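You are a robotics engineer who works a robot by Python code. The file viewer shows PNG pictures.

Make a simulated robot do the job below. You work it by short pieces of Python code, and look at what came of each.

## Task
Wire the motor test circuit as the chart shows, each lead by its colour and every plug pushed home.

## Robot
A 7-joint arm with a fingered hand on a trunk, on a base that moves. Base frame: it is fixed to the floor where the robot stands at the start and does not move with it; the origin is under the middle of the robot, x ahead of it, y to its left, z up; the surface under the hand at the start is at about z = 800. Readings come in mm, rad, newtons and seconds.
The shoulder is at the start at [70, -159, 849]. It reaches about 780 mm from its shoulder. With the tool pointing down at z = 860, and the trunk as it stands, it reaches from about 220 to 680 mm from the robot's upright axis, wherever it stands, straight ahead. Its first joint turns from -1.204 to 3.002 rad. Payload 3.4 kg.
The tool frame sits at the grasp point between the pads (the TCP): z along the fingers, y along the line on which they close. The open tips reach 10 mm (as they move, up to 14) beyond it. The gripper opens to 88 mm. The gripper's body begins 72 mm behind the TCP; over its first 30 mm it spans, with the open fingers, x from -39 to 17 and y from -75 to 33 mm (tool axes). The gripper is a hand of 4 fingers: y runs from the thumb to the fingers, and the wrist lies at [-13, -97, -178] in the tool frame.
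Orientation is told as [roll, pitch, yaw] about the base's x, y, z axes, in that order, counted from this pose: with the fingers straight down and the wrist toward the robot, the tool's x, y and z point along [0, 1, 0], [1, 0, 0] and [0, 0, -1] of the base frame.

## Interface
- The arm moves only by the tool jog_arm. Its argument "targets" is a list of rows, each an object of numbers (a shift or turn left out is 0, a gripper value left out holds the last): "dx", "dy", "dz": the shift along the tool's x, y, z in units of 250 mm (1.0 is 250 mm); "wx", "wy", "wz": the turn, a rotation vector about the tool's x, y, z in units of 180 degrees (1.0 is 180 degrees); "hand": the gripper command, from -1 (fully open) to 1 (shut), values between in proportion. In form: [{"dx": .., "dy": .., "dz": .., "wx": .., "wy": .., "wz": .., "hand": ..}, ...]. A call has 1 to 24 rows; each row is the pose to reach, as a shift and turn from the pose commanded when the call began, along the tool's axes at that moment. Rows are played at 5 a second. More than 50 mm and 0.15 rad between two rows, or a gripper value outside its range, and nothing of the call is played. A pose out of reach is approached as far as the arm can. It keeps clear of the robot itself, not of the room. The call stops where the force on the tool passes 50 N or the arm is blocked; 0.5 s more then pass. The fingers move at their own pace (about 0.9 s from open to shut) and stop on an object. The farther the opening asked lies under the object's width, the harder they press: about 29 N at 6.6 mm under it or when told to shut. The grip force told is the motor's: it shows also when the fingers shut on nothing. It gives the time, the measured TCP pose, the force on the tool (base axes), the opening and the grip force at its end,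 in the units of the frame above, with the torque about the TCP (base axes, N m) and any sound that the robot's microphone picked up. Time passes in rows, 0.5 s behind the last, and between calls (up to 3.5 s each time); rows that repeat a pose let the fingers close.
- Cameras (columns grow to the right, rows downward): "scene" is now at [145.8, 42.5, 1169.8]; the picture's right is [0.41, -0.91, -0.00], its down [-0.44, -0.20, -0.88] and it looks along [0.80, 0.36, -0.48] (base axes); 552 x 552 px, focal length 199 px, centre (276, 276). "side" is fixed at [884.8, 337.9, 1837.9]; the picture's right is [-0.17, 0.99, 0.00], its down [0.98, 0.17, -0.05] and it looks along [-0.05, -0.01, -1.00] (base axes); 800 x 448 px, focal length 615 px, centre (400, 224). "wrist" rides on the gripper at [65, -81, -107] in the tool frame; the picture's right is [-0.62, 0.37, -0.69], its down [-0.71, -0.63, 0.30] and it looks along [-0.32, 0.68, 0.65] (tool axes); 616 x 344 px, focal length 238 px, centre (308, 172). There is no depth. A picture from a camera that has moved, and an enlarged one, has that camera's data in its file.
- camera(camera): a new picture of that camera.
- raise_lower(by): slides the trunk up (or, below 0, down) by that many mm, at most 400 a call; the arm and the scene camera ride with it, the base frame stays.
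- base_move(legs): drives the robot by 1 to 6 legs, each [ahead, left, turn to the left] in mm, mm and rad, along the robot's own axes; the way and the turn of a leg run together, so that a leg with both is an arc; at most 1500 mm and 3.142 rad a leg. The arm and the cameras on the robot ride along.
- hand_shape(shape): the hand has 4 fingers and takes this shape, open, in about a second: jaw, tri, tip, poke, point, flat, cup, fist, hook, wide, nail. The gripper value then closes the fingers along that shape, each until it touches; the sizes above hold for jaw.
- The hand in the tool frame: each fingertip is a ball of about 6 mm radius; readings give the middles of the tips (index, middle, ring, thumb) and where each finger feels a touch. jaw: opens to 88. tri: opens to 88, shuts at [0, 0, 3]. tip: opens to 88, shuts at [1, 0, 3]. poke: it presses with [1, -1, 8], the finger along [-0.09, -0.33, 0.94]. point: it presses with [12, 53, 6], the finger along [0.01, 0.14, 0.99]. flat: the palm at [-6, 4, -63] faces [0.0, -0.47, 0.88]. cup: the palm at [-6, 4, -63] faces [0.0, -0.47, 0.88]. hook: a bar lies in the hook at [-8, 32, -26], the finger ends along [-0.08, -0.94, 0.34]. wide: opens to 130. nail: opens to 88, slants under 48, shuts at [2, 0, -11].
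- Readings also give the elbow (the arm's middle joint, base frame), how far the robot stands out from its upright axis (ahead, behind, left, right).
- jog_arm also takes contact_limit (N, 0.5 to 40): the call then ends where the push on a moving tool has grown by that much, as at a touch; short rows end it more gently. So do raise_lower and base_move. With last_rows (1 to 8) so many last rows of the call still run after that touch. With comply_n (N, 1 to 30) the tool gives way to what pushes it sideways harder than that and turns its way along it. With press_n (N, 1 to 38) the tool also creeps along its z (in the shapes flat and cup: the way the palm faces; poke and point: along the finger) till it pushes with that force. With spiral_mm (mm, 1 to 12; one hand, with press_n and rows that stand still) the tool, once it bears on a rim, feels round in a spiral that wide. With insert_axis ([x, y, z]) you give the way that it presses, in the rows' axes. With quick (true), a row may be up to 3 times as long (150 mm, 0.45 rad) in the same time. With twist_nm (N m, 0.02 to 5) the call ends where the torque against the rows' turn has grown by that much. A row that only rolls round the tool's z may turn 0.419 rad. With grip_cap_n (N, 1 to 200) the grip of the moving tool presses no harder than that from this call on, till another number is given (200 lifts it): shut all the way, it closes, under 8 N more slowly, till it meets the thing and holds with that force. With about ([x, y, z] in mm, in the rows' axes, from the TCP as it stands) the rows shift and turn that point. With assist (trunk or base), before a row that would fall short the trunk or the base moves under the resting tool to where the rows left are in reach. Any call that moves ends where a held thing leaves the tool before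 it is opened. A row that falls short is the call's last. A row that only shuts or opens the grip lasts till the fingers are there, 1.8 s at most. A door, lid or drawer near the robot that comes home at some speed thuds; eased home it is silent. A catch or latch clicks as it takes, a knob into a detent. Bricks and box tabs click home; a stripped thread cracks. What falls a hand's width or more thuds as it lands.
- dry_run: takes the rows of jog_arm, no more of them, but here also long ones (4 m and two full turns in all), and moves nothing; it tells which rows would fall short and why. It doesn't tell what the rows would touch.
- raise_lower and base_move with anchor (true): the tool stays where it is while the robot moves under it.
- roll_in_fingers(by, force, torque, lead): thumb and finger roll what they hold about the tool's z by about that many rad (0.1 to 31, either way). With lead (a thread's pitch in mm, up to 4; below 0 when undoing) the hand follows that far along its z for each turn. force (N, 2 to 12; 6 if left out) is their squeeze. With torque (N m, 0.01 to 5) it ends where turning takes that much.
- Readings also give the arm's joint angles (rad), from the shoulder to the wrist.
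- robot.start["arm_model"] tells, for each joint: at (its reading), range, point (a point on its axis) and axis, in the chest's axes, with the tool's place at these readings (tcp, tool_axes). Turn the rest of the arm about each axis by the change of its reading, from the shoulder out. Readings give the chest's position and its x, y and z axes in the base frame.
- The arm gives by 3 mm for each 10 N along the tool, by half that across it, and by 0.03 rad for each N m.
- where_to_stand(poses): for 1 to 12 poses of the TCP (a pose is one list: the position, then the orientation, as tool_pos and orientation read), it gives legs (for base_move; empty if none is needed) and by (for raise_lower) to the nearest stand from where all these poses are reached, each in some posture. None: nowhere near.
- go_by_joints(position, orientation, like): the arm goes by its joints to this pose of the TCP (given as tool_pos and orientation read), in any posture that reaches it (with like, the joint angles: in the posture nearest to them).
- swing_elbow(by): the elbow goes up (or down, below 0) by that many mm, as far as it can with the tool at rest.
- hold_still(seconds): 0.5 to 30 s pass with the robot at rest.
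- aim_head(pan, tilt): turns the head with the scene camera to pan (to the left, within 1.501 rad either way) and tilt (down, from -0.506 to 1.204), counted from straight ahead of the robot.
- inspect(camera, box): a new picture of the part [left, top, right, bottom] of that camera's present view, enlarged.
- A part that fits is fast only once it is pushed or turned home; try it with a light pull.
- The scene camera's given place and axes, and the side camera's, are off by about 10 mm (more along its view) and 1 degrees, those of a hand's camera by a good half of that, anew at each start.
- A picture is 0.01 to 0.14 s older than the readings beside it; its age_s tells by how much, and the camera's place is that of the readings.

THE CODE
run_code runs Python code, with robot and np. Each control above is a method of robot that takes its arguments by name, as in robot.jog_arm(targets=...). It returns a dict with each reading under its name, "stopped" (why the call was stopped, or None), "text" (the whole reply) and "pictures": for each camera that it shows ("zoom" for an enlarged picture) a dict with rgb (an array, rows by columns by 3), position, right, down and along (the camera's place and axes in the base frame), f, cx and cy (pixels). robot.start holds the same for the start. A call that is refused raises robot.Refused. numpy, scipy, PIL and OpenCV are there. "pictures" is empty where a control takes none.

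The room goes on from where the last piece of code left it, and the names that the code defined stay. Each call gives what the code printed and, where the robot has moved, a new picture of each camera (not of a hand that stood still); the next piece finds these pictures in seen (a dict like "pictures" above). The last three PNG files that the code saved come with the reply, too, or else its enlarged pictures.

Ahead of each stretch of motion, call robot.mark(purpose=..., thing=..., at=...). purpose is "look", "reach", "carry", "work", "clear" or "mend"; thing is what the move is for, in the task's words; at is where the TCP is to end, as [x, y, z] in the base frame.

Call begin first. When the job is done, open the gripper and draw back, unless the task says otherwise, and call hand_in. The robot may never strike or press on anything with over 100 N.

Request:
begin()

```text
The code runs in /workdir/runs/start0.
t: 0.0
tool_pos: [542.8, 88.9, 1025.4]
orientation: [0.0, 0.001, -0.001]
wrist_force: [0.0, -1.0, -0.1]
moment: [-0.03, 0.02, 0.0]
opening: 87.5
grip_force: 0.1
shape: jaw
fingertips: [[5.0, 49.1, 1.2], [-9.2, 50.4, 3.4], [-23.3, 50.1, 1.2], [0.2, -49.9, 1.2]]
joint angles: [2.402, -0.164, 1.325, 0.532, 1.899, 1.59, -2.464]
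elbow: [259.6, -87.4, 1044.0]
trunk travel left (down, up): [-472.0, 368.0]
robot x, y, heading: [0.0, -2.7, 0.002]
stands out: [606.0, 225.0, 223.0, 222.0]
chest position: [1.4, 0.1, 848.4]
chest axes: [[1.0, 0.0, -0.0007], [0.0, 1.0, 0.0003], [0.0007, -0.0003, 1.0]]
head pan, tilt: [0.424, 0.501]
at 0 s; pictures: scene, wrist, side
```

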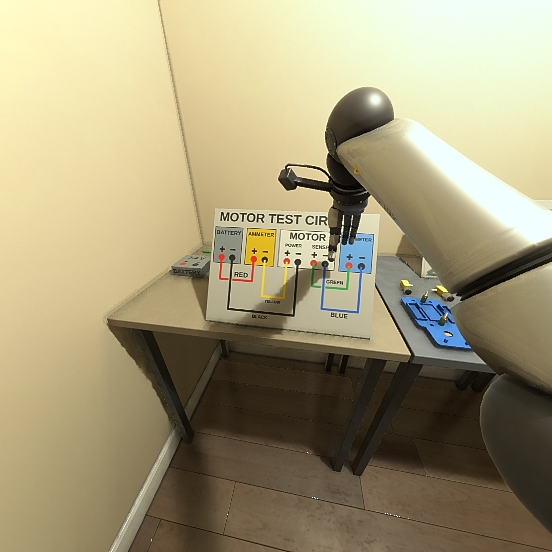

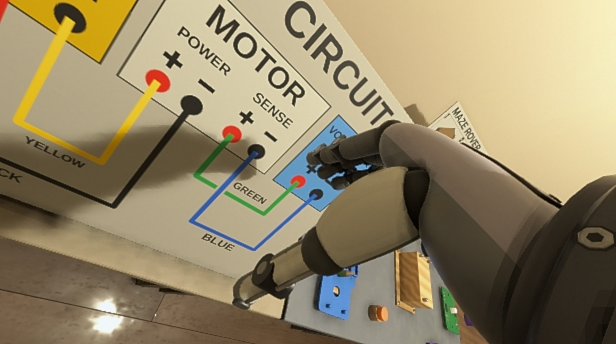

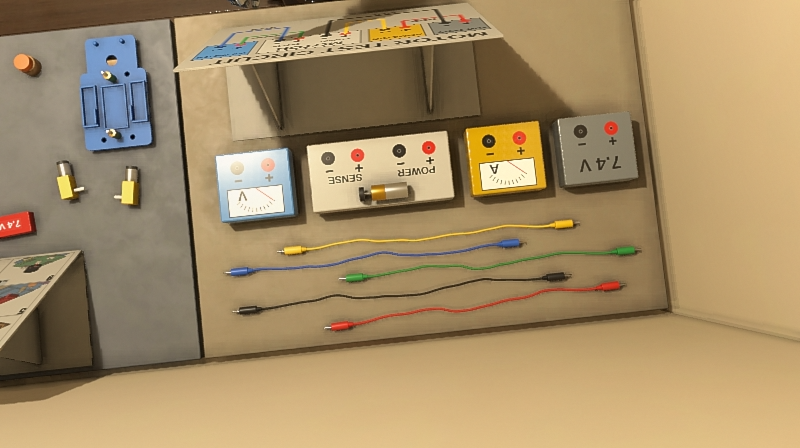

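```python
import json
print(robot.start.keys())
print(robot.start['arm_model'])
for k,p in robot.start['pictures'].items():
    print(k,{a:b for a,b in p.items() if a!='rgb'})
from PIL import Image
r=robot.inspect(camera='scene',box=[195,195,395,355]); Image.fromarray(r['pictures']['zoom']['rgb']).save('a.png')
r=robot.inspect(camera='side',box=[200,90,440,240]); Image.fromarray(r['pictures']['zoom']['rgb']).save('b.png')
r=robot.inspect(camera='side',box=[420,90,660,240]); Image.fromarray(r['pictures']['zoom']['rgb']).save('c.png')
print(r['text'])
print({a:b for a,b in r['pictures']['zoom'].items() if a!='rgb'})
```

```text
dict_keys(['stopped', 'text', 't', 'tool_pos', 'orientation', 'wrist_force', 'moment', 'opening', 'grip_force', 'shape', 'fingertips', 'joint angles', 'elbow', 'trunk travel left (down, up)', 'robot x, y, heading', 'stands out', 'chest position', 'chest axes', 'head pan, tilt', 'pictures', 'arm_model'])
{'at': [2.40105, -0.16371, 1.32558, 0.53285, 1.89927, 1.59087, -2.46423], 'range': [[-1.15192, 2.96706], [-0.40143, 2.56563], [-2.56563, 2.56563], [0.03491, 2.51327], [-2.86234, 2.86234], [-2.00713, 2.00713], [-3.00197, 3.00197]], 'point': [[69.4, -91.9, 0.3], [69.4, -158.5, 0.4], [125.2, -144.9, 61.5], [257.6, -85.6, 196.1], [322.5, -48.1, 259.0], [443.7, 76.4, 355.4], [476.8, 76.4, 311.5]], 'axis': [[0.0, -1.0, 0.0003], [0.7385, -0.0002, -0.6742], [0.6652, 0.1632, 0.7286], [-0.7431, 0.2397, 0.6248], [0.6099, 0.6267, 0.485], [-0.5003, 0.7792, -0.3776], [0.6022, -0.0002, -0.7983]], 'slides': [False, False, False, False, False, False, False], 'tcp': [540.7, 89.0, 177.6], 'tool_axes': [[0.0, 1.0, -0.0002], [1.0, 0.0, 0.0005], [0.0005, -0.0002, -1.0]]}
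scene {'position': array([ 145.8,   42.5, 1169.8]), 'right': array([ 4.109e-01, -9.117e-01, -5.000e-04]), 'down': array([-0.4382, -0.197 , -0.877 ]), 'along': array([ 0.7995,  0.3606, -0.4804]), 'f': 198.9, 'cx': 276.0, 'cy': 276.0, 'age_s': 0.042}
wrist {'position': array([ 460.8,  153.8, 1133.3]), 'right': array([ 0.3691, -0.6198,  0.6925]), 'down': array([-0.6294, -0.7149, -0.3045]), 'along': array([ 0.6838, -0.3235, -0.6541]), 'f': 238.4, 'cx': 308.0, 'cy': 172.0, 'age_s': 0.022}
side {'position': array([ 884.8,  337.9, 1837.9]), 'right': array([-0.1677,  0.9858,  0.    ]), 'down': array([ 0.9846,  0.1674, -0.0499]), 'along': array([-0.0491, -0.0084, -0.9988]), 'f': 615.4, 'cx': 400.0, 'cy': 224.0, 'age_s': 0.098}
2.99 times; it has an f, cx and cy of its own
{'position': array([ 884.8,  337.9, 1837.9]), 'right': array([-0.1677,  0.9858,  0.    ]), 'down': array([ 0.9846,  0.1674, -0.0499]), 'along': array([-0.0491, -0.0084, -0.9988]), 'f': 1838.1, 'cx': -18.1, 'cy': 400.2, 'age_s': 0.098}
at 0 s; pictures: a.png, b.png, c.png
```

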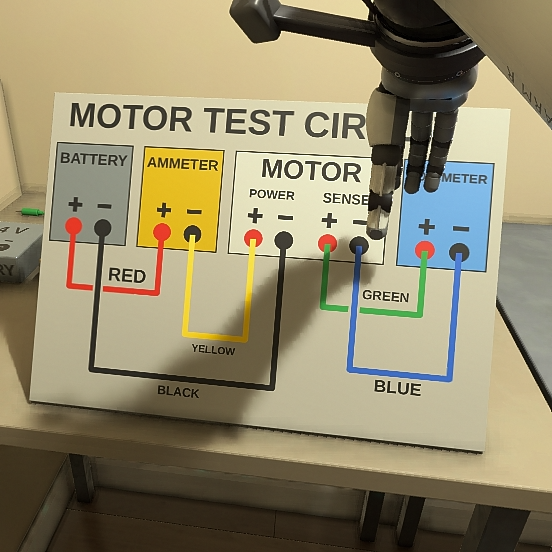

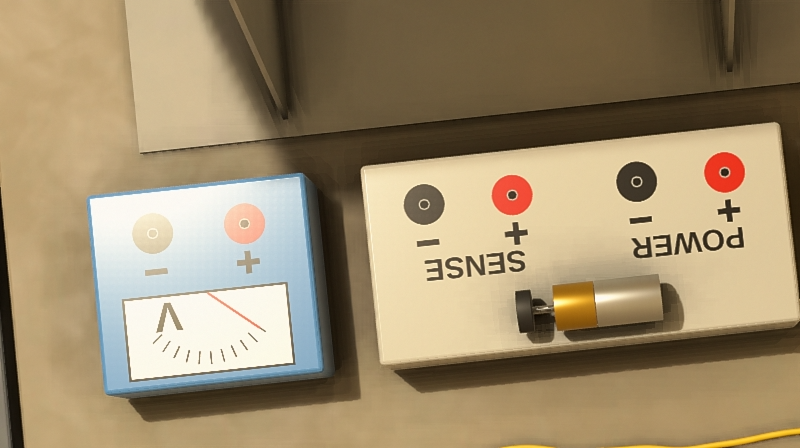

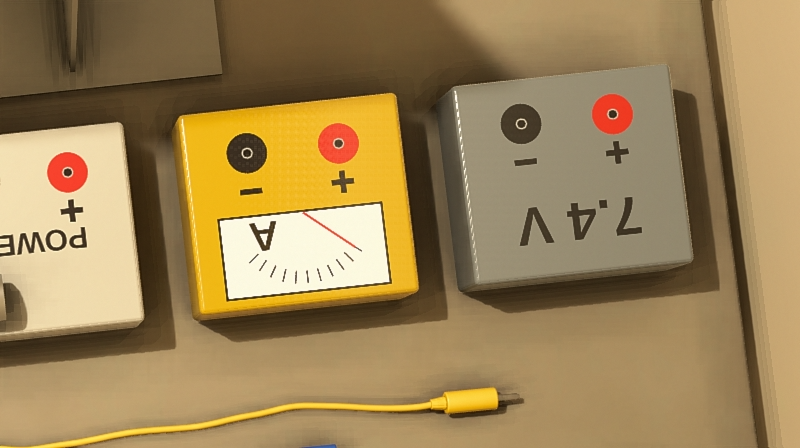

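```python
r=robot.inspect(camera='side',box=[210,215,430,345]); Image.fromarray(r['pictures']['zoom']['rgb']).save('a.png')
r=robot.inspect(camera='side',box=[460,200,680,330]); Image.fromarray(r['pictures']['zoom']['rgb']).save('b.png')
r=robot.inspect(camera='side',box=[140,0,540,180]); Image.fromarray(r['pictures']['zoom']['rgb']).save('c.png')
def ray(p,u,v):
    d=p['along']+p['right']*(u-p['cx'])/p['f']+p['down']*(v-p['cy'])/p['f']
    return p['position'],d/np.linalg.norm(d)
def onz(p,u,v,z):
    o,d=ray(p,u,v); return o+d*(z-o[2])/d[2]
def proj(p,X):
    X=np.array(X,float)-p['position']; z=X@p['along']
    return np.array([p['cx']+p['f']*(X@p['right'])/z,p['cy']+p['f']*(X@p['down'])/z])
side=robot.start['pictures']['side']; scene0=robot.start['pictures']['scene']; wrist0=robot.start['pictures']['wrist']
for n,(u,v) in dict(tabBL=(202,358),tabBR=(668,310),tabFL=(173,18),yel1=(293,250),yel2=(565,224),bl1=(240,271),bl2=(511,244),g1=(355,278),g2=(625,251),k1=(250,310),k2=(555,277),r1=(342,326),r2=(611,287),chartbase1=(233,140),chartbase2=(482,115)).items():
    print(n,onz(side,u,v,800).round(0))
for n,(u,v) in dict(Vm=(237,168),Vp=(268,165),Sm=(328,158),Sp=(357,155),Pm=(399,150),Pp=(429,147),Am=(489,141),Ap=(520,138),Bm=(580,131),Bp=(611,128)).items():
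    print(n,onz(side,u,v,840).round(0))
for n,(u,v) in dict(fl=(107,320),fr=(409,355),chartbl=(206,319),chartbr=(370,338)).items():
    print(n,onz(scene0,u,v,800).round(0))
def tri(rays):
    A=np.zeros((3,3));b=np.zeros(3)
    for o,d in rays:
        M=np.eye(3)-np.outer(d,d);A+=M;b+=M@o
    X=np.linalg.solve(A,b)
    return X,[np.linalg.norm(np.cross(X-o,d)) for o,d in rays]
print(tri([ray(scene0,215,208),ray(side,503,36)]))
print(tri([ray(scene0,380,214),ray(side,174,71)]))
```

```text
tabBL [1110.   41.  800.]
tabBR [901. 796. 800.]
tabFL [ 550. -114.  800.]
yel1 [907. 159. 800.]
yel2 [787. 604. 800.]
bl1 [957.  77. 800.]
bl2 [836. 519. 800.]
g1 [936. 270. 800.]
g2 [815. 711. 800.]
k1 [1018.  105.  800.]
k2 [878. 601. 800.]
r1 [1019.  262.  800.]
r2 [879. 696. 800.]
chartbase1 [740.  25. 800.]
chartbase2 [627. 436. 800.]
Vm [790.  52. 840.]
Vp [777. 101. 840.]
Sm [749. 196. 840.]
Sp [736. 241. 840.]
Pm [717. 308. 840.]
Pp [704. 355. 840.]
Am [677. 450. 840.]
Ap [664. 499. 840.]
Bm [636. 594. 840.]
Bp [623. 643. 840.]
fl [340. 641. 800.]
fr [ 547. -103.  800.]
chartbl [455. 395. 800.]
chartbr [566. -22. 800.]
(array([ 589.32982848,  421.41085883, 1072.28445002]), [np.float64(1.8084080030847904), np.float64(1.808408003084705)])
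(array([ 703.73060047,   16.34908764, 1069.16328385]), [np.float64(0.3948049602956417), np.float64(0.39480496029560996)])
at 0 s; pictures: a.png, b.png, c.png
```

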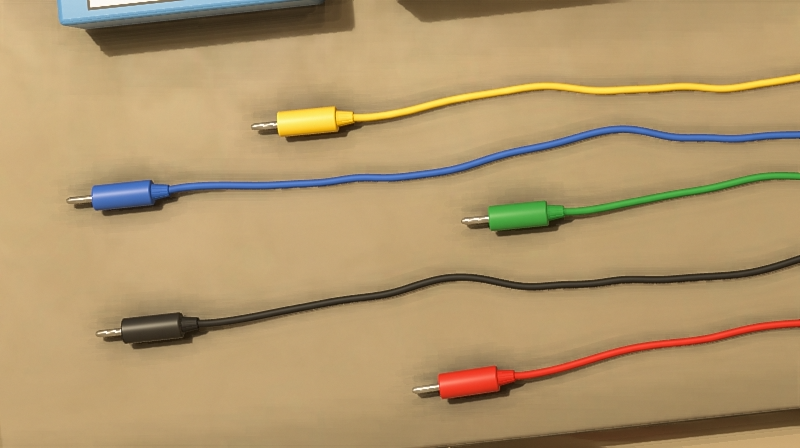

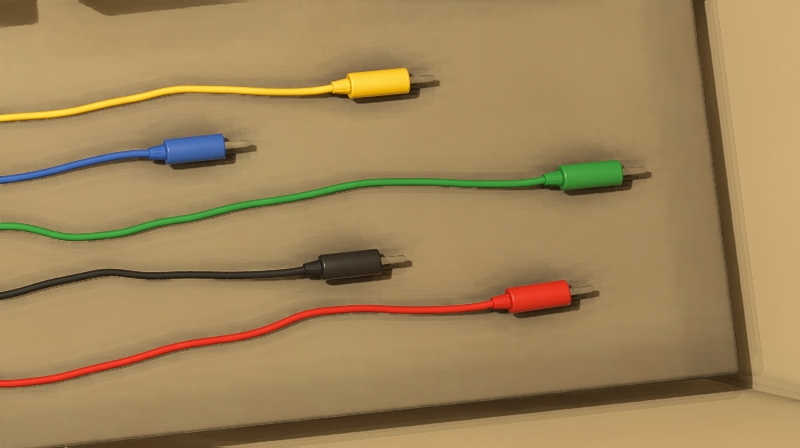

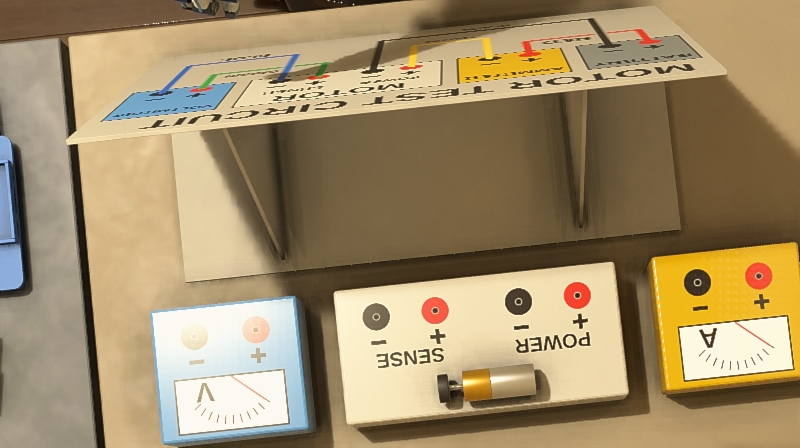

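```python
def save(im,n): Image.fromarray(im).save(n)
def zoom(cam,box,n=None):
    r=robot.inspect(camera=cam,box=[int(round(b)) for b in box]); p=r['pictures']['zoom']
    if n: save(p['rgb'],n)
    return p
p=zoom('side',[268,230,348,275],'a.png'); print(p['f'],p['rgb'].shape)
p=zoom('scene',[265,130,405,270],'b.png'); print(p['f'])
p=zoom('scene',[80,230,440,550],'c.png'); print(p['f'])
print(robot.dry_run(targets=[{'dz':-0.1}]))
```

```text
6127.0 (448, 800, 3)
784.1
304.9
{'stopped': None, 'text': "would fall short: row 1 (row 1: the arm would meet the robot's body; short by 14.0 mm and 0.0 rad; the last pose is in reach with the trunk moved by 100.0 mm; with assist the robot looks for a place from which the rows are in reach)\nfingertips at the last pose, as now bent (base frame): [[590.0, 94.0, 1049.0], [591.0, 80.0, 1048.0], [591.0, 66.0, 1051.0], [491.0, 89.0, 1050.0]]", 'would fall short': "row 1 (row 1: the arm would meet the robot's body; short by 14.0 mm and 0.0 rad; the last pose is in reach with the trunk moved by 100.0 mm; with assist the robot looks for a place from which the rows are in reach)", 'fingertips at the last pose, as now bent (base frame)': [[590.0, 94.0, 1049.0], [591.0, 80.0, 1048.0], [591.0, 66.0, 1051.0], [491.0, 89.0, 1050.0]], 'pictures': {}}
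at 0 s; pictures: scene, wrist, side, a.png, b.png, c.png
```

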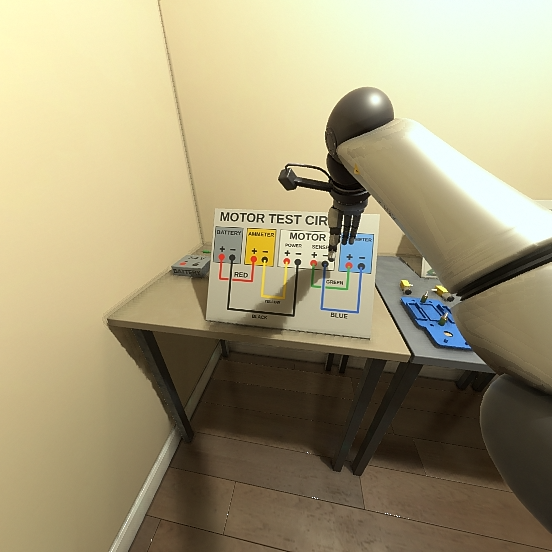

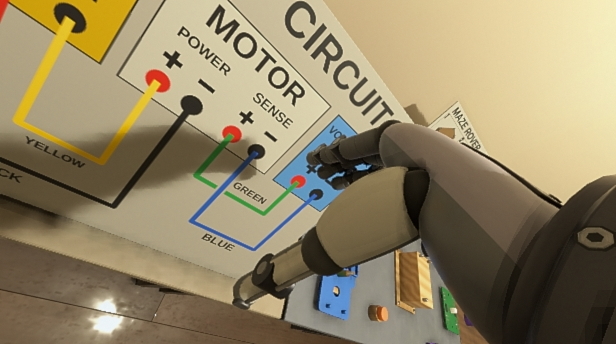

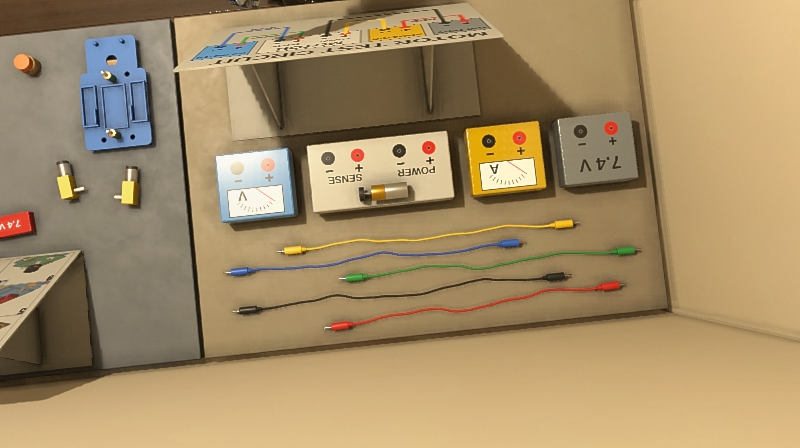

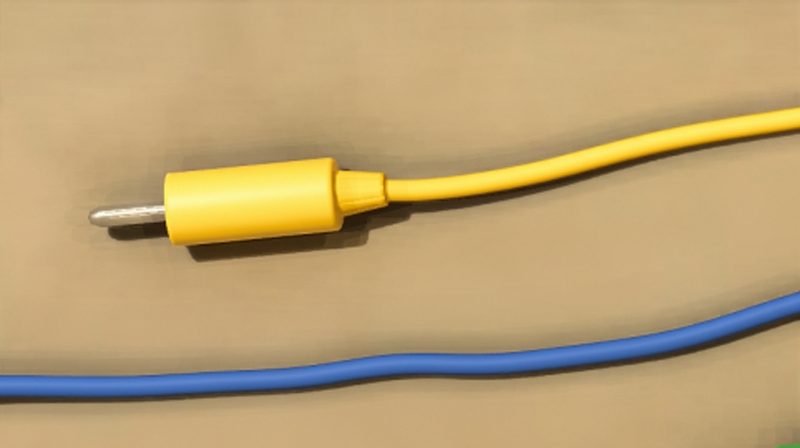

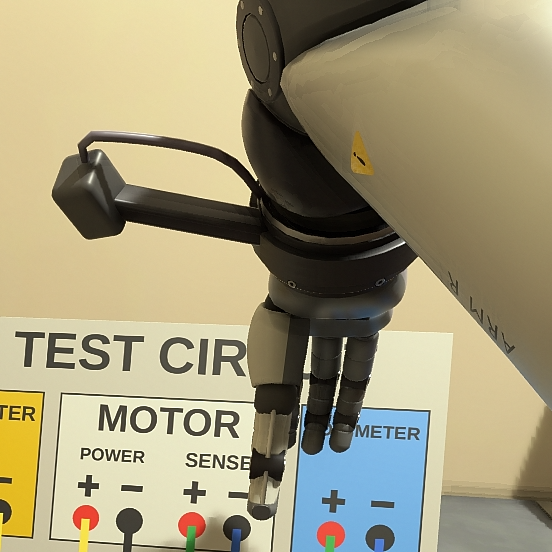

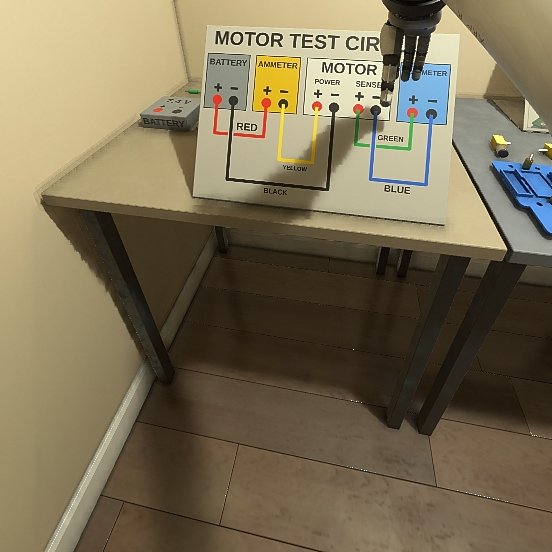

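```python
from scipy.spatial.transform import Rotation as Rot
AM=robot.start['arm_model']
R0=np.array([[0,1,0],[1,0,0],[0,0,-1.]]).T
def R_from_ori(o): return Rot.from_euler('xyz',o).as_matrix()@R0
def ori_from_R(R): return Rot.from_matrix(R@R0.T).as_euler('xyz')
TH=np.arctan2(0.268,0.963)
U=np.array([np.cos(TH),np.sin(TH),0]);V=np.array([-np.sin(TH),np.cos(TH),0]);Z=np.array([0,0,1.])
def W(u,v,z): return U*u+V*v+Z*z
def T(X): X=np.array(X,float); return np.stack([X@U,X@V,X@Z],-1)
for pts in ([(773,100,860)],[(1050,0,810)],[(1050,0,810),(1033,435,810)],[(1200,100,810)],[(1400,100,810)]):
    try:
        r=robot.where_to_stand(poses=[list(W(*p))+[0,0,TH] for p in pts]); print(pts,r['text'])
    except Exception as e: print(pts,e)
```

```text
[(773, 100, 860)] legs: [[225.0, 225.0, 0.0]]
by: 0.0
[(1050, 0, 810)] legs: [[375.0, 300.0, 0.0], [0.0, 0.0, 0.262]]
by: 200.0
[(1050, 0, 810), (1033, 435, 810)] legs: [[300.0, 300.0, 0.0], [0.0, 0.0, 1.571]]
by: 100.0
[(1200, 100, 810)] legs: [[375.0, 225.0, 0.0], [0.0, 0.0, 1.047]]
by: 300.0
[(1400, 100, 810)] legs: None
by: None
at 0 s; pictures: scene, wrist, side
```

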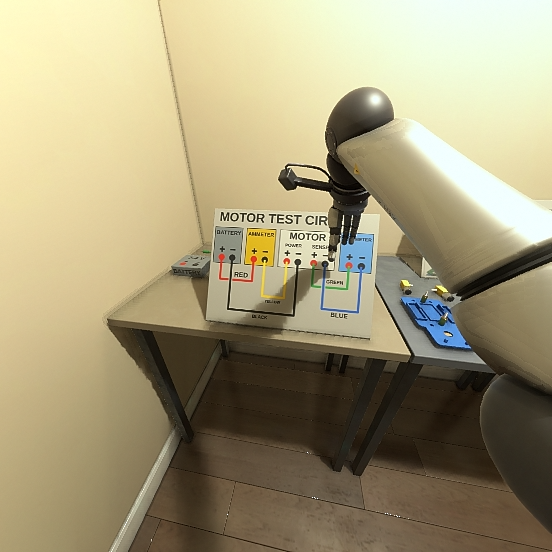

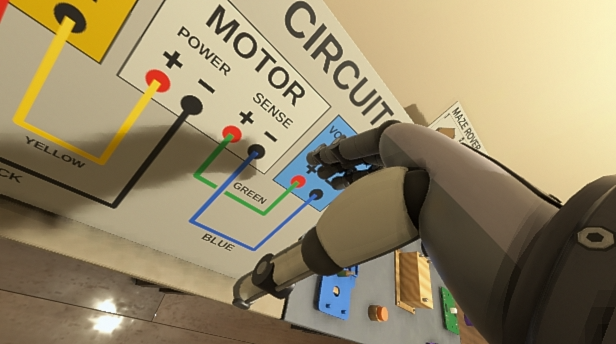

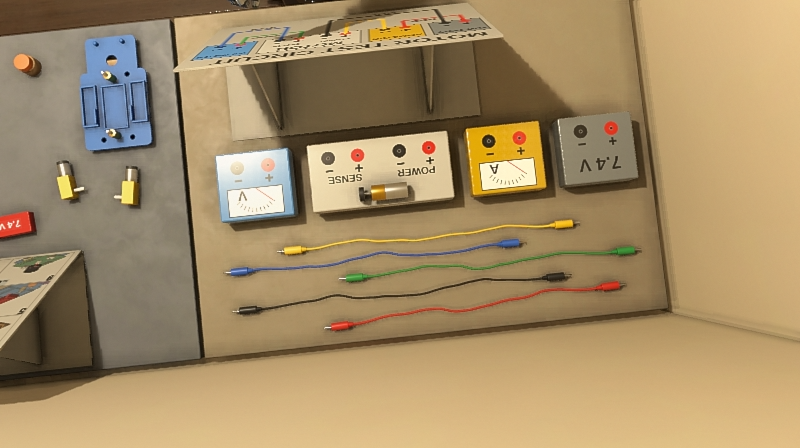

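```python
robot.mark(purpose='reach',thing='the leads behind the chart',at=[543,89,1390])
r=robot.raise_lower(by=365); print(r['text'])
r=robot.aim_head(pan=0.0,tilt=1.1); print(r['text'])
```

```text
t: 4.8
tool_pos: [541.2, 88.4, 1390.4]
orientation: [0.0, 0.003, -0.001]
wrist_force: [-0.1, -0.1, -0.4]
moment: [-0.02, 0.02, -0.02]
opening: 87.5
grip_force: 0.1
shape: jaw
fingertips: [[5.0, 49.1, 1.2], [-9.2, 50.4, 3.4], [-23.3, 50.1, 1.2], [0.2, -49.9, 1.2]]
joint angles: [2.398, -0.159, 1.335, 0.539, 1.888, 1.592, -2.461]
elbow: [260.0, -87.9, 1408.9]
trunk travel left (down, up): [-837.0, 3.0]
robot x, y, heading: [0.0, -2.7, 0.002]
stands out: [606.0, 225.0, 223.0, 222.0]
chest position: [0.9, 0.6, 1213.6]
chest axes: [[1.0, 0.0, -0.0006], [0.0, 1.0, 0.0002], [0.0006, -0.0002, 1.0]]
head pan, tilt: [0.424, 0.501]
t: 6.2
tool_pos: [540.9, 88.8, 1390.7]
orientation: [0.0, 0.003, -0.001]
wrist_force: [-0.8, -0.1, 0.4]
moment: [-0.01, 0.02, 0.01]
opening: 87.5
grip_force: 0.1
shape: jaw
fingertips: [[5.0, 49.1, 1.2], [-9.2, 50.4, 3.4], [-23.3, 50.1, 1.2], [0.2, -49.9, 1.2]]
joint angles: [2.398, -0.164, 1.335, 0.531, 1.89, 1.595, -2.464]
elbow: [258.0, -83.7, 1408.2]
trunk travel left (down, up): [-837.0, 3.0]
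robot x, y, heading: [0.0, -2.7, 0.002]
stands out: [606.0, 225.0, 223.0, 222.0]
chest position: [0.9, 0.4, 1213.4]
chest axes: [[1.0, 0.0, -0.0007], [0.0, 1.0, 0.0003], [0.0007, -0.0003, 1.0]]
head pan, tilt: [-0.002, 1.101]
at 6 s; pictures: scene, wrist, side
```

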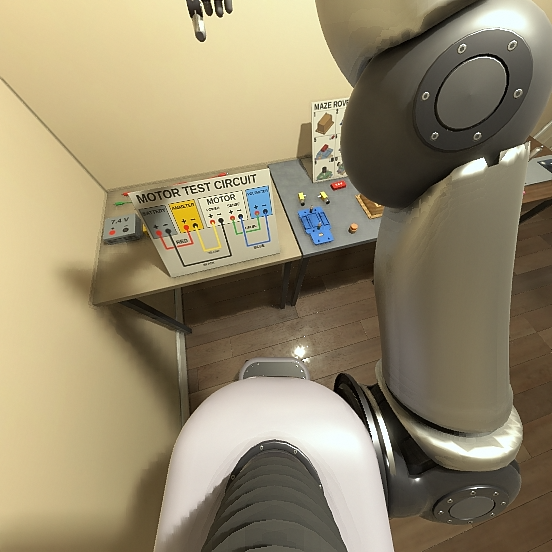

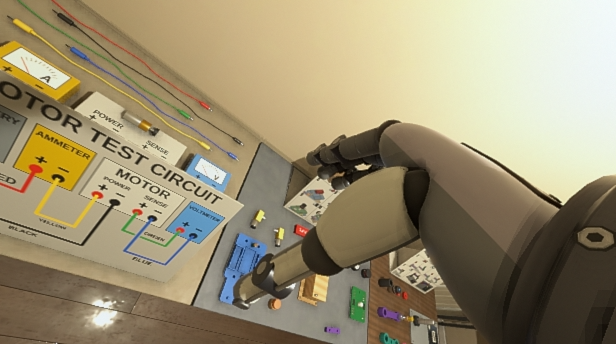

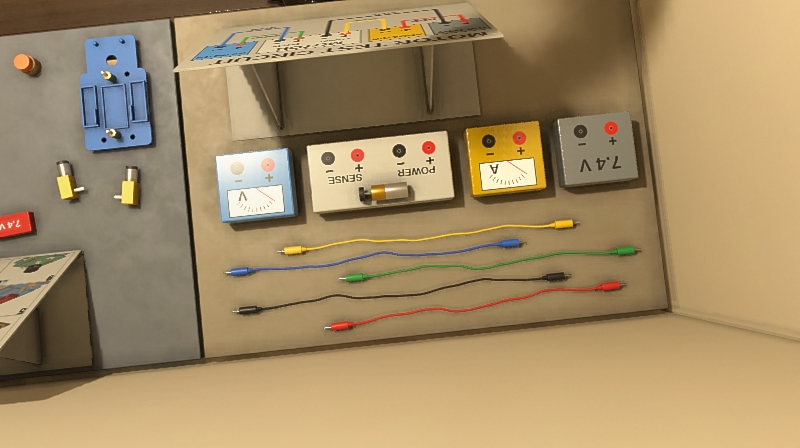

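```python
sc1=seen['scene']; wr1=seen['wrist']
print({a:b for a,b in sc1.items() if a!='rgb'})
for z in (1250,1200,1100,1000,800,300,200,100):
    print(z,'front',onz(sc1,275,377,z).round(0),'left',onz(sc1,165,480,z).round(0),'base',onz(sc1,275,358,z).round(0),onz(sc1,240,375,z).round(0))
print('wall floor',T(onz(sc1,188,400,0)).round(0),T(onz(sc1,182,300,0)).round(0))
print('legs',T(onz(sc1,188,333,0)).round(0),T(onz(sc1,283,305,0)).round(0),T(onz(sc1,294,303,0)).round(0))
print('table',T(onz(sc1,92,305,800)).round(0),T(onz(sc1,301,255,800)).round(0),T(onz(sc1,108,192,800)).round(0),T(onz(sc1,268,166,800)).round(0))
p=zoom('scene',[60,130,340,410],'a.png')
p=zoom('scene',[200,320,350,470],'b.png')
p=zoom('wrist',[0,0,300,200],'c.png')
```

```text
{'position': array([ 1.2090e+02, -6.0000e-01,  1.4805e+03]), 'right': array([-1.2e-03, -1.0e+00, -3.0e-04]), 'down': array([-0.892 ,  0.0012, -0.4521]), 'along': array([ 4.521e-01, -3.000e-04, -8.920e-01]), 'f': 198.9, 'cx': 276.0, 'cy': 276.0, 'age_s': 0.019}
1250 front [ 121.    0. 1250.] left [  42.   94. 1250.] base [1.39e+02 1.00e+00 1.25e+03] [ 123.   37. 1250.]
1200 front [1.21e+02 1.00e+00 1.20e+03] left [  25.  115. 1200.] base [1.43e+02 1.00e+00 1.20e+03] [ 123.   45. 1200.]
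1100 front [1.21e+02 1.00e+00 1.10e+03] left [  -9.  156. 1100.] base [1.51e+02 1.00e+00 1.10e+03] [ 124.   61. 1100.]
1000 front [ 121.    2. 1000.] left [ -43.  198. 1000.] base [ 158.    2. 1000.] [ 124.   77. 1000.]
800 front [120.   3. 800.] left [-111.  280.  800.] base [174.   3. 800.] [126. 110. 800.]
300 front [120.   5. 300.] left [-282.  486.  300.] base [213.   5. 300.] [130. 191. 300.]
200 front [120.   5. 200.] left [-316.  527.  200.] base [221.   6. 200.] [130. 207. 200.]
100 front [120.   6. 100.] left [-350.  569.  100.] base [229.   6. 100.] [131. 223. 100.]
wall floor [140. 540.   0.] [834. 534.   0.]
legs [563. 508.   0.] [ 581. -219.    0.] [ 574. -306.    0.]
table [514. 539. 800.] [ 513. -249.  800.] [1112.  540.  800.] [1093. -262.  800.]
at 6 s; pictures: a.png, b.png, c.png
```

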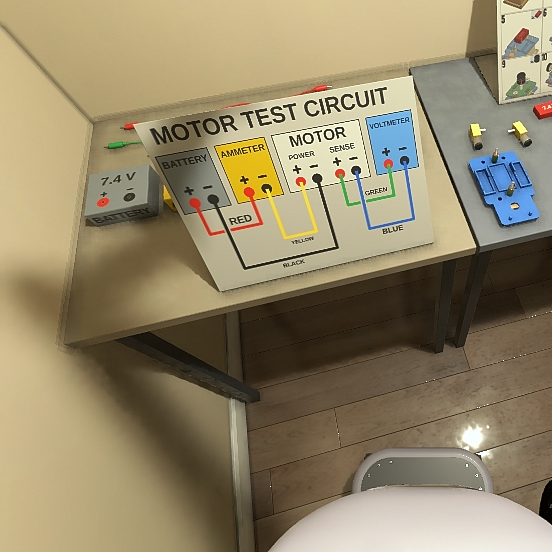

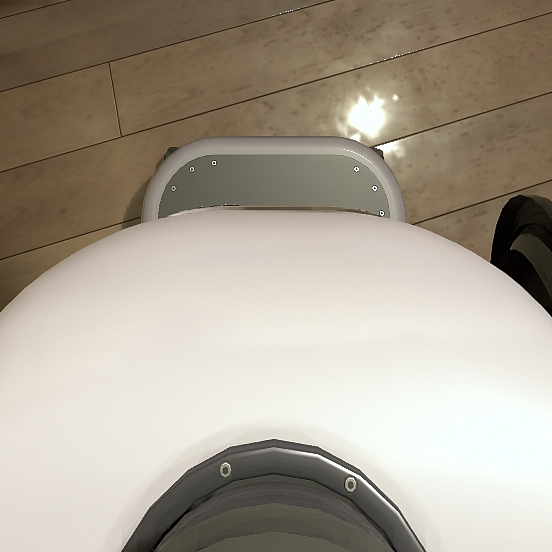

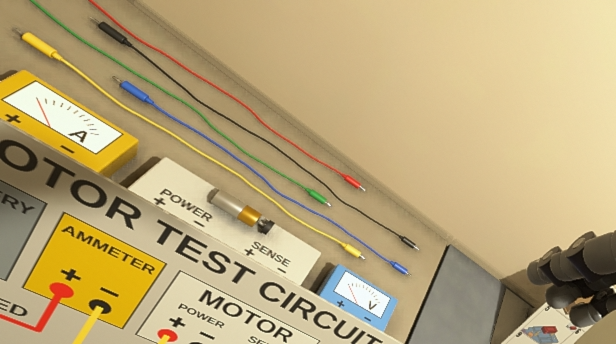

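```python
AX=np.array(AM['axis'],float);AX/=np.linalg.norm(AX,axis=1)[:,None]
PT=np.array(AM['point'],float);Q0=np.array(AM['at']);RNG=np.array(AM['range'])
TCP0=np.array(AM['tcp']);RT0=np.array(AM['tool_axes']).T
def rodr(a,t):
    K=np.array([[0,-a[2],a[1]],[a[2],0,-a[0]],[-a[1],a[0],0]]);return np.eye(3)+np.sin(t)*K+(1-np.cos(t))*K@K
SH=PT[1].copy(); 
EU=SH+AX[2]*((PT[3]-SH)@AX[2]); EF=PT[5]+AX[4]*((PT[3]-PT[5])@AX[4])
def fk(q):
    R=np.eye(3);t=np.zeros(3);out=[];ax=[];pt=[]
    for i in range(7):
        ax.append(R@AX[i]);pt.append(R@PT[i]+t)
        Ri=rodr(AX[i],q[i]-Q0[i]);ti=PT[i]-Ri@PT[i]
        t=R@ti+t;R=R@Ri;out.append((R,t))
    f=lambda i,p:out[i][0]@p+out[i][1]
    return dict(p=f(6,TCP0),R=R@RT0,sh=SH,eu=f(2,EU),el=pt[3],ef=f(3,EF),wr=pt[5],ax=np.array(ax),pt=np.array(pt))
k=fk(r['joint angles']);print(k['p']+r['chest position'],k['el']+r['chest position'],r['tool_pos'],r['elbow'])
k=fk(np.zeros(7));print({a:np.round(b,2) for a,b in k.items()})
for pts in ([(0,1000,1000)],[(0,1100,1000)],[(0,1200,1000)],[(-1100,0,1000)],[(-1300,0,1000)],[(-1500,0,1000)],[(1250,100,1000)],[(1300,100,1000)]):
    try:
        r_=robot.where_to_stand(poses=[list(W(*p))+[0,0,TH+np.arctan2(p[1],p[0])] for p in pts]); 
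        print(pts,r_['legs'],r_['by'], T([r_['legs'][0][0],r_['legs'][0][1],0]).round(0) if r_['legs'] else '')
    except Exception as e: print(pts,e)
```

```text
[ 541.41766363   89.39197774 1390.85760852] [ 258.8823564   -85.05739313 1409.07848488] [540.9, 88.8, 1390.7] [258.0, -83.7, 1408.2]
{'p': array([  40.26, -146.18, -772.09]), 'R': array([[-0. ,  0.8, -0.6],
       [ 1. , -0. , -0. ],
       [-0. , -0.6, -0.8]]), 'sh': array([  69.4, -158.5,    0.4]), 'eu': array([  69.54, -158.64, -279.42]), 'el': array([  41.03, -158.75, -279.43]), 'ef': array([  69.62, -158.69, -279.42]), 'wr': array([  69.76, -158.74, -571.71]), 'ax': array([[ 0., -1.,  0.],
       [-1.,  0., -0.],
       [ 0., -0., -1.],
       [ 0.,  1., -0.],
       [ 0., -0., -1.],
       [-0., -1.,  0.],
       [ 0., -0., -1.]]), 'pt': array([[ 6.9400e+01, -9.1900e+01,  3.0000e-01],
       [ 6.9450e+01, -1.5850e+02,  2.6000e-01],
       [ 6.9490e+01, -1.5861e+02, -8.3590e+01],
       [ 4.1030e+01, -1.5875e+02, -2.7943e+02],
       [ 6.9640e+01, -1.5872e+02, -3.7301e+02],
       [ 6.9760e+01, -1.5874e+02, -5.7171e+02],
       [ 6.9800e+01, -1.5877e+02, -6.2669e+02]])}
[(0, 1000, 1000)] None None 
[(0, 1100, 1000)] None None 
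[(0, 1200, 1000)] None None 
[(-1100, 0, 1000)] [[-1050.0, -600.0, 0.0], [0.0, 0.0, 0.524]] 0.0 [-1172.  -297.     0.]
[(-1300, 0, 1000)] [[-900.0, -600.0, 0.0], [0.0, 0.0, -1.047]] 0.0 [-1028.  -337.     0.]
[(-1500, 0, 1000)] [[-1050.0, -600.0, 0.0], [0.0, 0.0, -1.047]] 0.0 [-1172.  -297.     0.]
[(1250, 100, 1000)] None None 
[(1300, 100, 1000)] None None
at 6 s; pictures: scene, wrist, side
```

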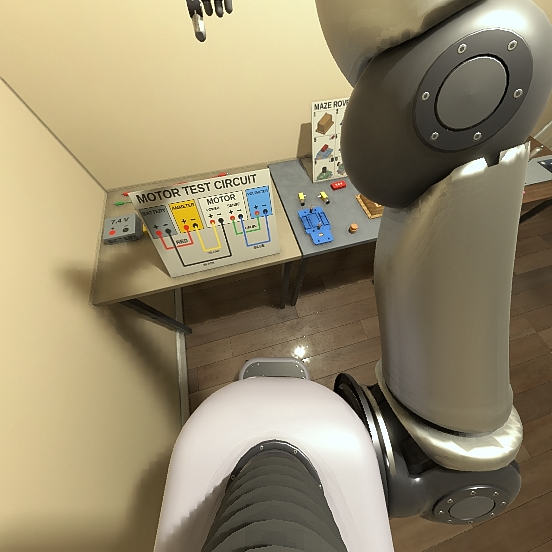

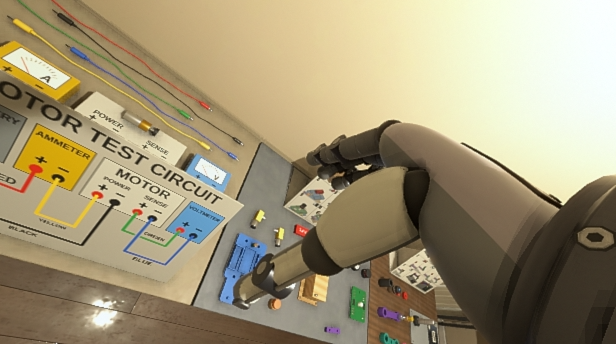

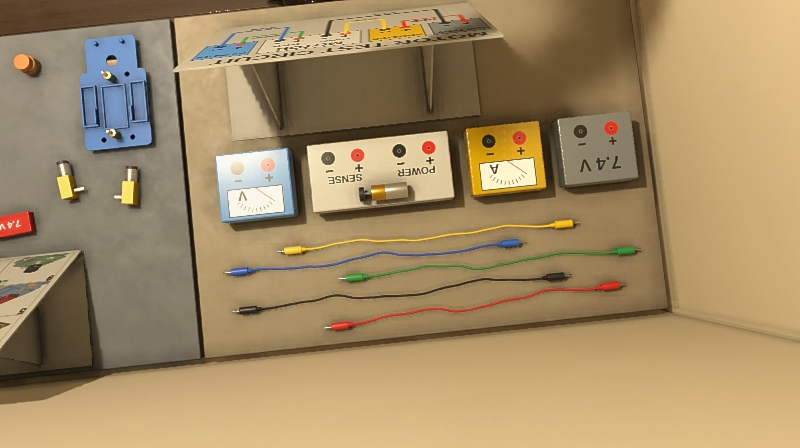

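```python
RT_0=fk(np.zeros(7))['R']; _k=fk(np.zeros(7)); WT=RT_0.T@(_k['wr']-_k['p']); print(WT)
S_=np.array([69.45,-158.6,0.3]);L1=279.7;L2=292.3;A_=28.5
def Rx(t): c,s=np.cos(t),np.sin(t);return np.array([[1,0,0],[0,c,-s],[0,s,c]])
def Ry(t): c,s=np.cos(t),np.sin(t);return np.array([[c,0,s],[0,1,0],[-s,0,c]])
def Rz(t): c,s=np.cos(t),np.sin(t);return np.array([[c,-s,0],[s,c,0],[0,0,1]])
_q4=np.linspace(0.2,2.51,2000)
def w4(q): return np.array([-A_+A_*np.cos(q)-L2*np.sin(q),0*q,-L1-A_*np.sin(q)-L2*np.cos(q)])
_d=np.linalg.norm(w4(_q4),axis=0)
def wrap(a,lo): return (a-lo)%(2*np.pi)+lo
def ik(p,R,psi):
    # p,R in chest frame; psi=0 elbow up, >0 elbow to the right (outward)
    w=p+R@WT-S_; d=np.linalg.norm(w)
    if d>_d[0] or d<_d[-1]: return []
    q4=np.interp(-d,-_d,_q4); n=w/d
    up=Z-n*n[2]; up/=np.linalg.norm(up); rt=np.cross(n,up)
    e=up*np.cos(psi)+rt*np.sin(psi)
    a=w4(q4)/d; b=np.array([0,0,-1.]); b=b-a*(a@b); b/=np.linalg.norm(b)
    R3=np.c_[n,e,np.cross(n,e)]@np.c_[a,b,np.cross(a,b)].T
    ang=Rot.from_matrix(R3).as_euler('YXZ'); 
    sols3=[-ang, -np.array([ang[0]+np.pi,np.pi-ang[1],ang[2]+np.pi])]
    Rw=(R3@Ry(q4)).T@R@RT_0.T
    a5=Rot.from_matrix(Rw).as_euler('ZYZ')
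    sols5=[-a5,-np.array([a5[0]+np.pi,-a5[1],a5[2]+np.pi])]
    out=[]
    for s3 in sols3:
        for s5 in sols5:
            q=np.r_[wrap(s3[0],-2.2),wrap(s3[1],-2),wrap(s3[2],-np.pi),q4,wrap(s5,-np.pi)]
            if np.all(q>RNG[:,0]) and np.all(q<RNG[:,1]): out.append((q,S_+R3@np.array([0,0,-L1]),S_+R3@(np.array([-A_,0,-L1])+Ry(q4)@np.array([A_,0,0])),S_+w))
    return out
def psi_of(q):
    k=fk(q);n=k['wr']-S_;n/=np.linalg.norm(n);up=Z-n*n[2];up/=np.linalg.norm(up);rt=np.cross(n,up);e=k['eu']-S_
    return np.arctan2(e@rt,e@up)
q=np.array(r['joint angles']);k=fk(q);print(psi_of(q),[s[0].round(3) for s in ik(k['p'],k['R'],psi_of(q))],q)
# all planning in the table frame (u,v,z)
CH=dict(u0=548,u1=686,z1=1073,v0=-180,v1=255); WALLU=1092; WALLV=540
def d_chart(P):
    a=np.array([CH['u0'],800.]);b=np.array([CH['u1'],CH['z1']]);ab=b-a
    x=P[:,[0,2]];t=np.clip((x-a)@ab/(ab@ab),0,1);dd=np.linalg.norm(x-a-t[:,None]*ab,axis=1)
    dv=np.maximum(0,np.maximum(CH['v0']-P[:,1],P[:,1]-CH['v1']))
    d=np.hypot(dd,dv)
    for vg in (-92,166):
        a=np.array([720,vg,803.]);b=np.array([655,vg,1010.]);ab=b-a
        t=np.clip((P-a)@ab/(ab@ab),0,1);d=np.minimum(d,np.linalg.norm(P-a-t[:,None]*ab,axis=1)-3)
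    return d
def d_env(P): return np.minimum(d_chart(P),np.minimum(WALLU-P[:,0],WALLV-P[:,1]))
FA=np.array([0,0.602,0.798])
HS=[(WT,42),(WT+FA*45,42),(WT+FA*80,40),(np.array([-10,-20,-80.]),32),(np.array([-9,10,-55.]),26),(np.array([0,-30,-45.]),15),(np.array([-9,25,-30.]),22),(np.array([70,-90,-117.]),23),(np.array([40,-80,-122.]),14)]
HP=np.array([h[0] for h in HS]);HR=np.array([h[1] for h in HS])
def hand_clear(p,R): P=HP@R.T+p; return (d_env(P)-HR).min()
_t=np.linspace(0,1,9)[:,None]
def arm_clear(sh,eu,ef,wr):
    P=np.r_[sh+(eu-sh)*_t,ef+(wr-ef)*_t];rr=np.r_[np.array([62,55,50,48,48,48,50,53,55]),np.linspace(55,40,9)]
    return (d_env(P)-rr).min()
def stand_ik(st,p,R,psi):
    Rb=Rz(st[2]);c=np.array([st[0],st[1],st[3]])
    res=[]
    for q,eu,ef,wr in ik(Rb.T@(p-c),Rb.T@R,psi):
        f=lambda x:Rb@x+c
        res.append((q,arm_clear(f(S_),f(eu),f(ef),f(wr))))
    return res
def grasp_R(pin,th,flip=False):
    pin=np.array(pin,float);pin/=np.linalg.norm(pin)
    y=np.cross(pin,Z); y*=np.sign(y[0])*(-1 if flip else 1)
    z=-Z*np.cos(th)+pin*np.sin(th)
    return np.c_[np.cross(y,z),y,z]
PL=dict(y1=(916,-90),y2=(920,371),b1=(942,-182),b2=(944,276),g1=(974,9),g2=(975,466),k1=(1008,-172),k2=(1007,343),r1=(1051,-21),r2=(1033,435))
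SO=dict(Vm=(775,-162),Vp=(775,-111),Sm=(774,-12),Sp=(773,35),Pm=(773,104),Pp=(773,153),Am=(772,252),Ap=(773,303),Bm=(772,402),Bp=(772,452))
th=np.radians(45)
import warnings;warnings.filterwarnings('ignore')
for st in [(400,200,0,1213),(400,200,0.4,1213),(400,150,0.78,1213),(400,200,0.78,1213),(400,100,1.1,1213)]:
    print(st)
    for n,(u,v) in PL.items():
        R=grasp_R([0,1 if n[1]=='2' else -1,0],th);p=np.array([u,v,807.])
        s=''
        for psi in (-0.8,-0.4,0,0.4,0.8,1.2,1.6):
            x=[a for a in stand_ik(st,p,R,psi) if a[0][1]>-0.2]
            s+='%6s'%('%d'%x[0][1] if x else '-')
        x=stand_ik(st,p,R,0.4)
        print(' ',n,s,'hand %d'%hand_clear(p,R),[a[0].round(2) for a in x])
```

```text
68,  0.33,  0.28,  1.58,  0.64,  1.05, -1.41])]
  y2      -     -     -     -    50    17   -33 hand 106 [array([ 1.55, -0.27,  0.32,  1.25,  2.78, -0.57, -2.35]), array([ 1.55, -0.27,  0.32,  1.25, -0.36,  0.57,  0.79])]
  b1      -    73    68    50    15   -33   -48 hand 103 [array([ 1.64,  0.53,  0.29,  1.39, -2.64, -0.86,  1.62]), array([ 1.64,  0.53,  0.29,  1.39,  0.51,  0.86, -1.52])]
  b2      -     -     -    69    55    14   -46 hand 101 [array([ 1.57, -0.01,  0.32,  1.32,  2.44, -0.58, -2.22]), array([ 1.57, -0.01,  0.32,  1.32, -0.7 ,  0.58,  0.92])]
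  g1      -     -     -    80    64    20   -41 hand 71 [array([ 1.59,  0.03,  0.33,  1.25, -2.15, -1.  ,  1.54]), array([ 1.59,  0.03,  0.33,  1.25,  0.99,  1.  , -1.6 ])]
  g2      -     -     -     -     -     -     - hand 70 []
  k1     53    76    78    62    30   -11   -36 hand 37 [array([ 1.51,  0.41,  0.36,  1.02, -2.4 , -0.7 ,  1.38]), array([ 1.51,  0.41,  0.36,  1.02,  0.74,  0.7 , -1.76])]
  k2      -     -     -     -    25    -1   -33 hand 38 [array([ 1.37, -0.21,  0.3 ,  0.75,  2.11, -0.31, -1.74]), array([ 1.37, -0.21,  0.3 ,  0.75, -1.03,  0.31,  1.4 ])]
  r1      -     -    50    45    28     2   -31 hand -6 [array([ 1.39,  0.02,  0.36,  0.68, -1.95, -0.81,  1.13]), array([ 1.39,  0.02,  0.36,  0.68,  1.19,  0.81, -2.01])]
  r2      -     -     -     -     -     -     - hand 12 []
(400, 200, 0.4, 1213)
  y1     81    93    91    77    46   -11     - hand 129 [array([ 1.78,  0.89,  0.13,  1.78, -2.7 , -1.15,  1.83]), array([ 1.78,  0.89,  0.13,  1.78,  0.44,  1.15, -1.31])]
  y2      -     -    77    92    81    44   -11 hand 106 [array([ 1.63,  0.2 ,  0.29,  1.58,  2.8 , -0.8 , -2.44]), array([ 1.63,  0.2 ,  0.29,  1.58, -0.34,  0.8 ,  0.71])]
  b1     88   104    93    67    25   -31   -50 hand 103 [array([ 1.8 ,  1.11,  0.11,  1.58, -2.85, -0.92,  1.71]), array([ 1.8 ,  1.11,  0.11,  1.58,  0.29,  0.92, -1.43])]
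  b2      -    87   104   102    81    33   -38 hand 101 [array([ 1.64,  0.5 ,  0.26,  1.62,  2.47, -0.75, -2.38]), array([ 1.64,  0.5 ,  0.26,  1.62, -0.67,  0.75,  0.76])]
  g1      -   107   114   108    87    40   -32 hand 71 [array([ 1.69,  0.55,  0.25,  1.56, -2.34, -1.09,  1.75]), array([ 1.69,  0.55,  0.25,  1.56,  0.8 ,  1.09, -1.39])]
  g2      -     -     -    78    62    33    -5 hand 70 [array([ 1.5 , -0.01,  0.33,  1.08, -0.21,  0.48,  0.74])]
  k1     79    98   105    95    54     0     - hand 37 [array([ 1.63,  0.98,  0.28,  1.29, -2.66, -0.78,  1.57]), array([ 1.63,  0.98,  0.28,  1.29,  0.48,  0.78, -1.57])]
  k2      -    87    95    89    70    35   -11 hand 38 [array([ 1.55,  0.31,  0.33,  1.25,  2.49, -0.54, -2.21]), array([ 1.55,  0.31,  0.33,  1.25, -0.65,  0.54,  0.93])]
  r1     70    92    97    92    72    32   -21 hand -6 [array([ 1.57,  0.59,  0.34,  1.18, -2.26, -0.9 ,  1.48]), array([ 1.57,  0.59,  0.34,  1.18,  0.88,  0.9 , -1.66])]
  r2      -     -    63    60    47    23    -7 hand 12 [array([ 1.4 ,  0.07,  0.35,  0.81,  2.53, -0.31, -2.08]), array([ 1.4 ,  0.07,  0.35,  0.81, -0.61,  0.31,  1.06])]
(400, 150, 0.78, 1213)
  y1     92   107   105    90    57    -4   -44 hand 129 [array([ 2.09,  1.3 , -0.23,  1.9 , -2.78, -1.23,  1.88]), array([ 2.09,  1.3 , -0.23,  1.9 ,  0.37,  1.23, -1.26])]
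  y2      -    65    92   101    85    56     7 hand 106 [array([ 1.65,  0.56,  0.24,  1.71,  2.84, -0.92, -2.47]), array([ 1.65,  0.56,  0.24,  1.71, -0.3 ,  0.92,  0.67])]
  b1     91   106   106    79    33   -27   -51 hand 103 [array([ 0.02,  1.69,  1.85,  1.7 ,  0.2 ,  1.  , -1.39])]
  b2     71   102   106   101    84    47     - hand 101 [array([ 1.69,  0.9 ,  0.19,  1.75,  2.52, -0.86, -2.46]), array([ 1.69,  0.9 ,  0.19,  1.75, -0.62,  0.86,  0.68])]
  g1     91   108   111   106    91    53   -16 hand 71 [array([ 1.79,  0.95,  0.13,  1.71, -2.4 , -1.17,  1.85]), array([ 1.79,  0.95,  0.13,  1.71,  0.74,  1.17, -1.29])]
  g2      -    81    96    90    75    51    14 hand 70 [array([ 1.56,  0.36,  0.33,  1.27, -0.14,  0.61,  0.69])]
  k1     86   102   107   103    70     6   -43 hand 37 [array([ 2.09,  1.41, -0.19,  1.46, -2.76, -0.86,  1.66]), array([ 2.09,  1.41, -0.19,  1.46,  0.38,  0.86, -1.48])]
  k2     71    96   101    96    80    50     3 hand 38 [array([ 1.6 ,  0.71,  0.29,  1.43,  2.59, -0.65, -2.33]), array([ 1.6 ,  0.71,  0.29,  1.43, -0.55,  0.65,  0.81])]
  r1     83    97    97    97    83    47     - hand -6 [array([ 1.68,  1.01,  0.23,  1.38, -2.35, -0.97,  1.61]), array([ 1.68,  1.01,  0.23,  1.38,  0.79,  0.97, -1.53])]
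  r2     50    78    87    82    69    46    13 hand 12 [array([ 1.49,  0.47,  0.37,  1.08,  2.75, -0.46, -2.3 ]), array([ 1.49,  0.47,  0.37,  1.08, -0.39,  0.46,  0.84])]
(400, 200, 0.78, 1213)
  y1     93   107    98    75    34   -29   -44 hand 129 [array([ 2.69,  1.42, -0.83,  1.85,  0.23,  1.15, -1.33]), array([-0.45,  1.72,  2.31,  1.85,  0.23,  1.15, -1.33])]
  y2     64    84   103   101    85    53    -5 hand 106 [array([ 1.67,  0.73,  0.21,  1.79,  2.7 , -0.94, -2.49]), array([ 1.67,  0.73,  0.21,  1.79, -0.45,  0.94,  0.65])]
  b1     89   105    96    63    17   -41   -39 hand 103 [array([ 0.82,  1.73,  1.06,  1.59,  0.11,  0.87, -1.42])]
  b2     84   102   105   101    84    35   -40 hand 101 [array([ 1.72,  1.07,  0.15,  1.77,  2.34, -0.82, -2.45]), array([ 1.72,  1.07,  0.15,  1.77, -0.8 ,  0.82,  0.69])]
  g1     91   107   111   107    91    43   -35 hand 71 [array([ 1.85,  1.1 ,  0.05,  1.72, -2.54, -1.14,  1.82]), array([ 1.85,  1.1 ,  0.05,  1.72,  0.6 ,  1.14, -1.32])]
  g2      -    96   101    95    79    54    13 hand 70 [array([ 1.6 ,  0.49,  0.3 ,  1.42, -0.27,  0.69,  0.72])]
  k1     83    99   105   100    53    -6   -42 hand 37 [array([ 2.47,  1.51, -0.57,  1.35, -2.85, -0.75,  1.63]), array([ 2.47,  1.51, -0.57,  1.35,  0.3 ,  0.75, -1.51])]
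  k2     78    97   102    97    81    48    -5 hand 38 [array([ 1.63,  0.85,  0.26,  1.49,  2.44, -0.67, -2.3 ]), array([ 1.63,  0.85,  0.26,  1.49, -0.7 ,  0.67,  0.84])]
  r1     83    97    97    97    82    40   -22 hand -6 [array([ 1.7 ,  1.13,  0.21,  1.37, -2.46, -0.92,  1.6 ]), array([ 1.7 ,  1.13,  0.21,  1.37,  0.68,  0.92, -1.54])]
  r2     68    88    93    88    74    48    11 hand 12 [array([ 1.54,  0.6 ,  0.34,  1.22,  2.63, -0.53, -2.27]), array([ 1.54,  0.6 ,  0.34,  1.22, -0.52,  0.53,  0.87])]
(400, 100, 1.1, 1213)
  y1     93   105   108    93    60    -4     - hand 129 [array([ 0.72,  1.74,  1.11,  1.93, -2.81, -1.26,  1.89]), array([ 0.72,  1.74,  1.11,  1.93,  0.33,  1.26, -1.25])]
  y2     43    71    98   100    87    60     - hand 106 [array([ 1.68,  0.88,  0.19,  1.75,  2.85, -0.96, -2.48]), array([ 1.68,  0.88,  0.19,  1.75, -0.29,  0.96,  0.67])]
  b1     92   105   110    82    34   -27   -50 hand 103 [array([ 1.22,  1.95,  0.63,  1.73,  0.16,  1.02, -1.38])]
  b2     78   101   104   100    85    51   -17 hand 101 [array([ 1.79,  1.22,  0.07,  1.79,  2.52, -0.89, -2.49]), array([ 1.79,  1.22,  0.07,  1.79, -0.62,  0.89,  0.66])]
  g1     92   106   108   105    92    56   -13 hand 71 [array([ 2.02,  1.27, -0.13,  1.76, -2.43, -1.19,  1.88]), array([ 2.02,  1.27, -0.13,  1.76,  0.72,  1.19, -1.26])]
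  g2     71    90    98    93    78    55    20 hand 70 [array([ 1.57,  0.68,  0.32,  1.33, -0.13,  0.66,  0.68])]
  k1     88   101   107   104    74     7   -43 hand 37 [array([ 1.17,  1.8 ,  0.71,  1.5 , -2.8 , -0.88,  1.68]), array([ 1.17,  1.8 ,  0.71,  1.5 ,  0.34,  0.88, -1.46])]
  k2     75    97   101    96    83    55     - hand 38 [array([ 1.65,  1.03,  0.24,  1.49,  2.61, -0.69, -2.36]), array([ 1.65,  1.03,  0.24,  1.49, -0.53,  0.69,  0.78])]
  r1     85    97    97    97    85    52    -6 hand -6 [array([ 1.9 ,  1.34,  0.01,  1.44, -2.39, -1.  ,  1.65]), array([ 1.9 ,  1.34,  0.01,  1.44,  0.75,  1.  , -1.49])]
  r2     58    84    91    87    73    51    19 hand 12 [array([ 1.5 ,  0.79,  0.37,  1.16,  2.79, -0.51, -2.34]), array([ 1.5 ,  0.79,  0.37,  1.16, -0.35,  0.51,  0.8 ])]
at 6 s; pictures: none, as the robot has not moved
```

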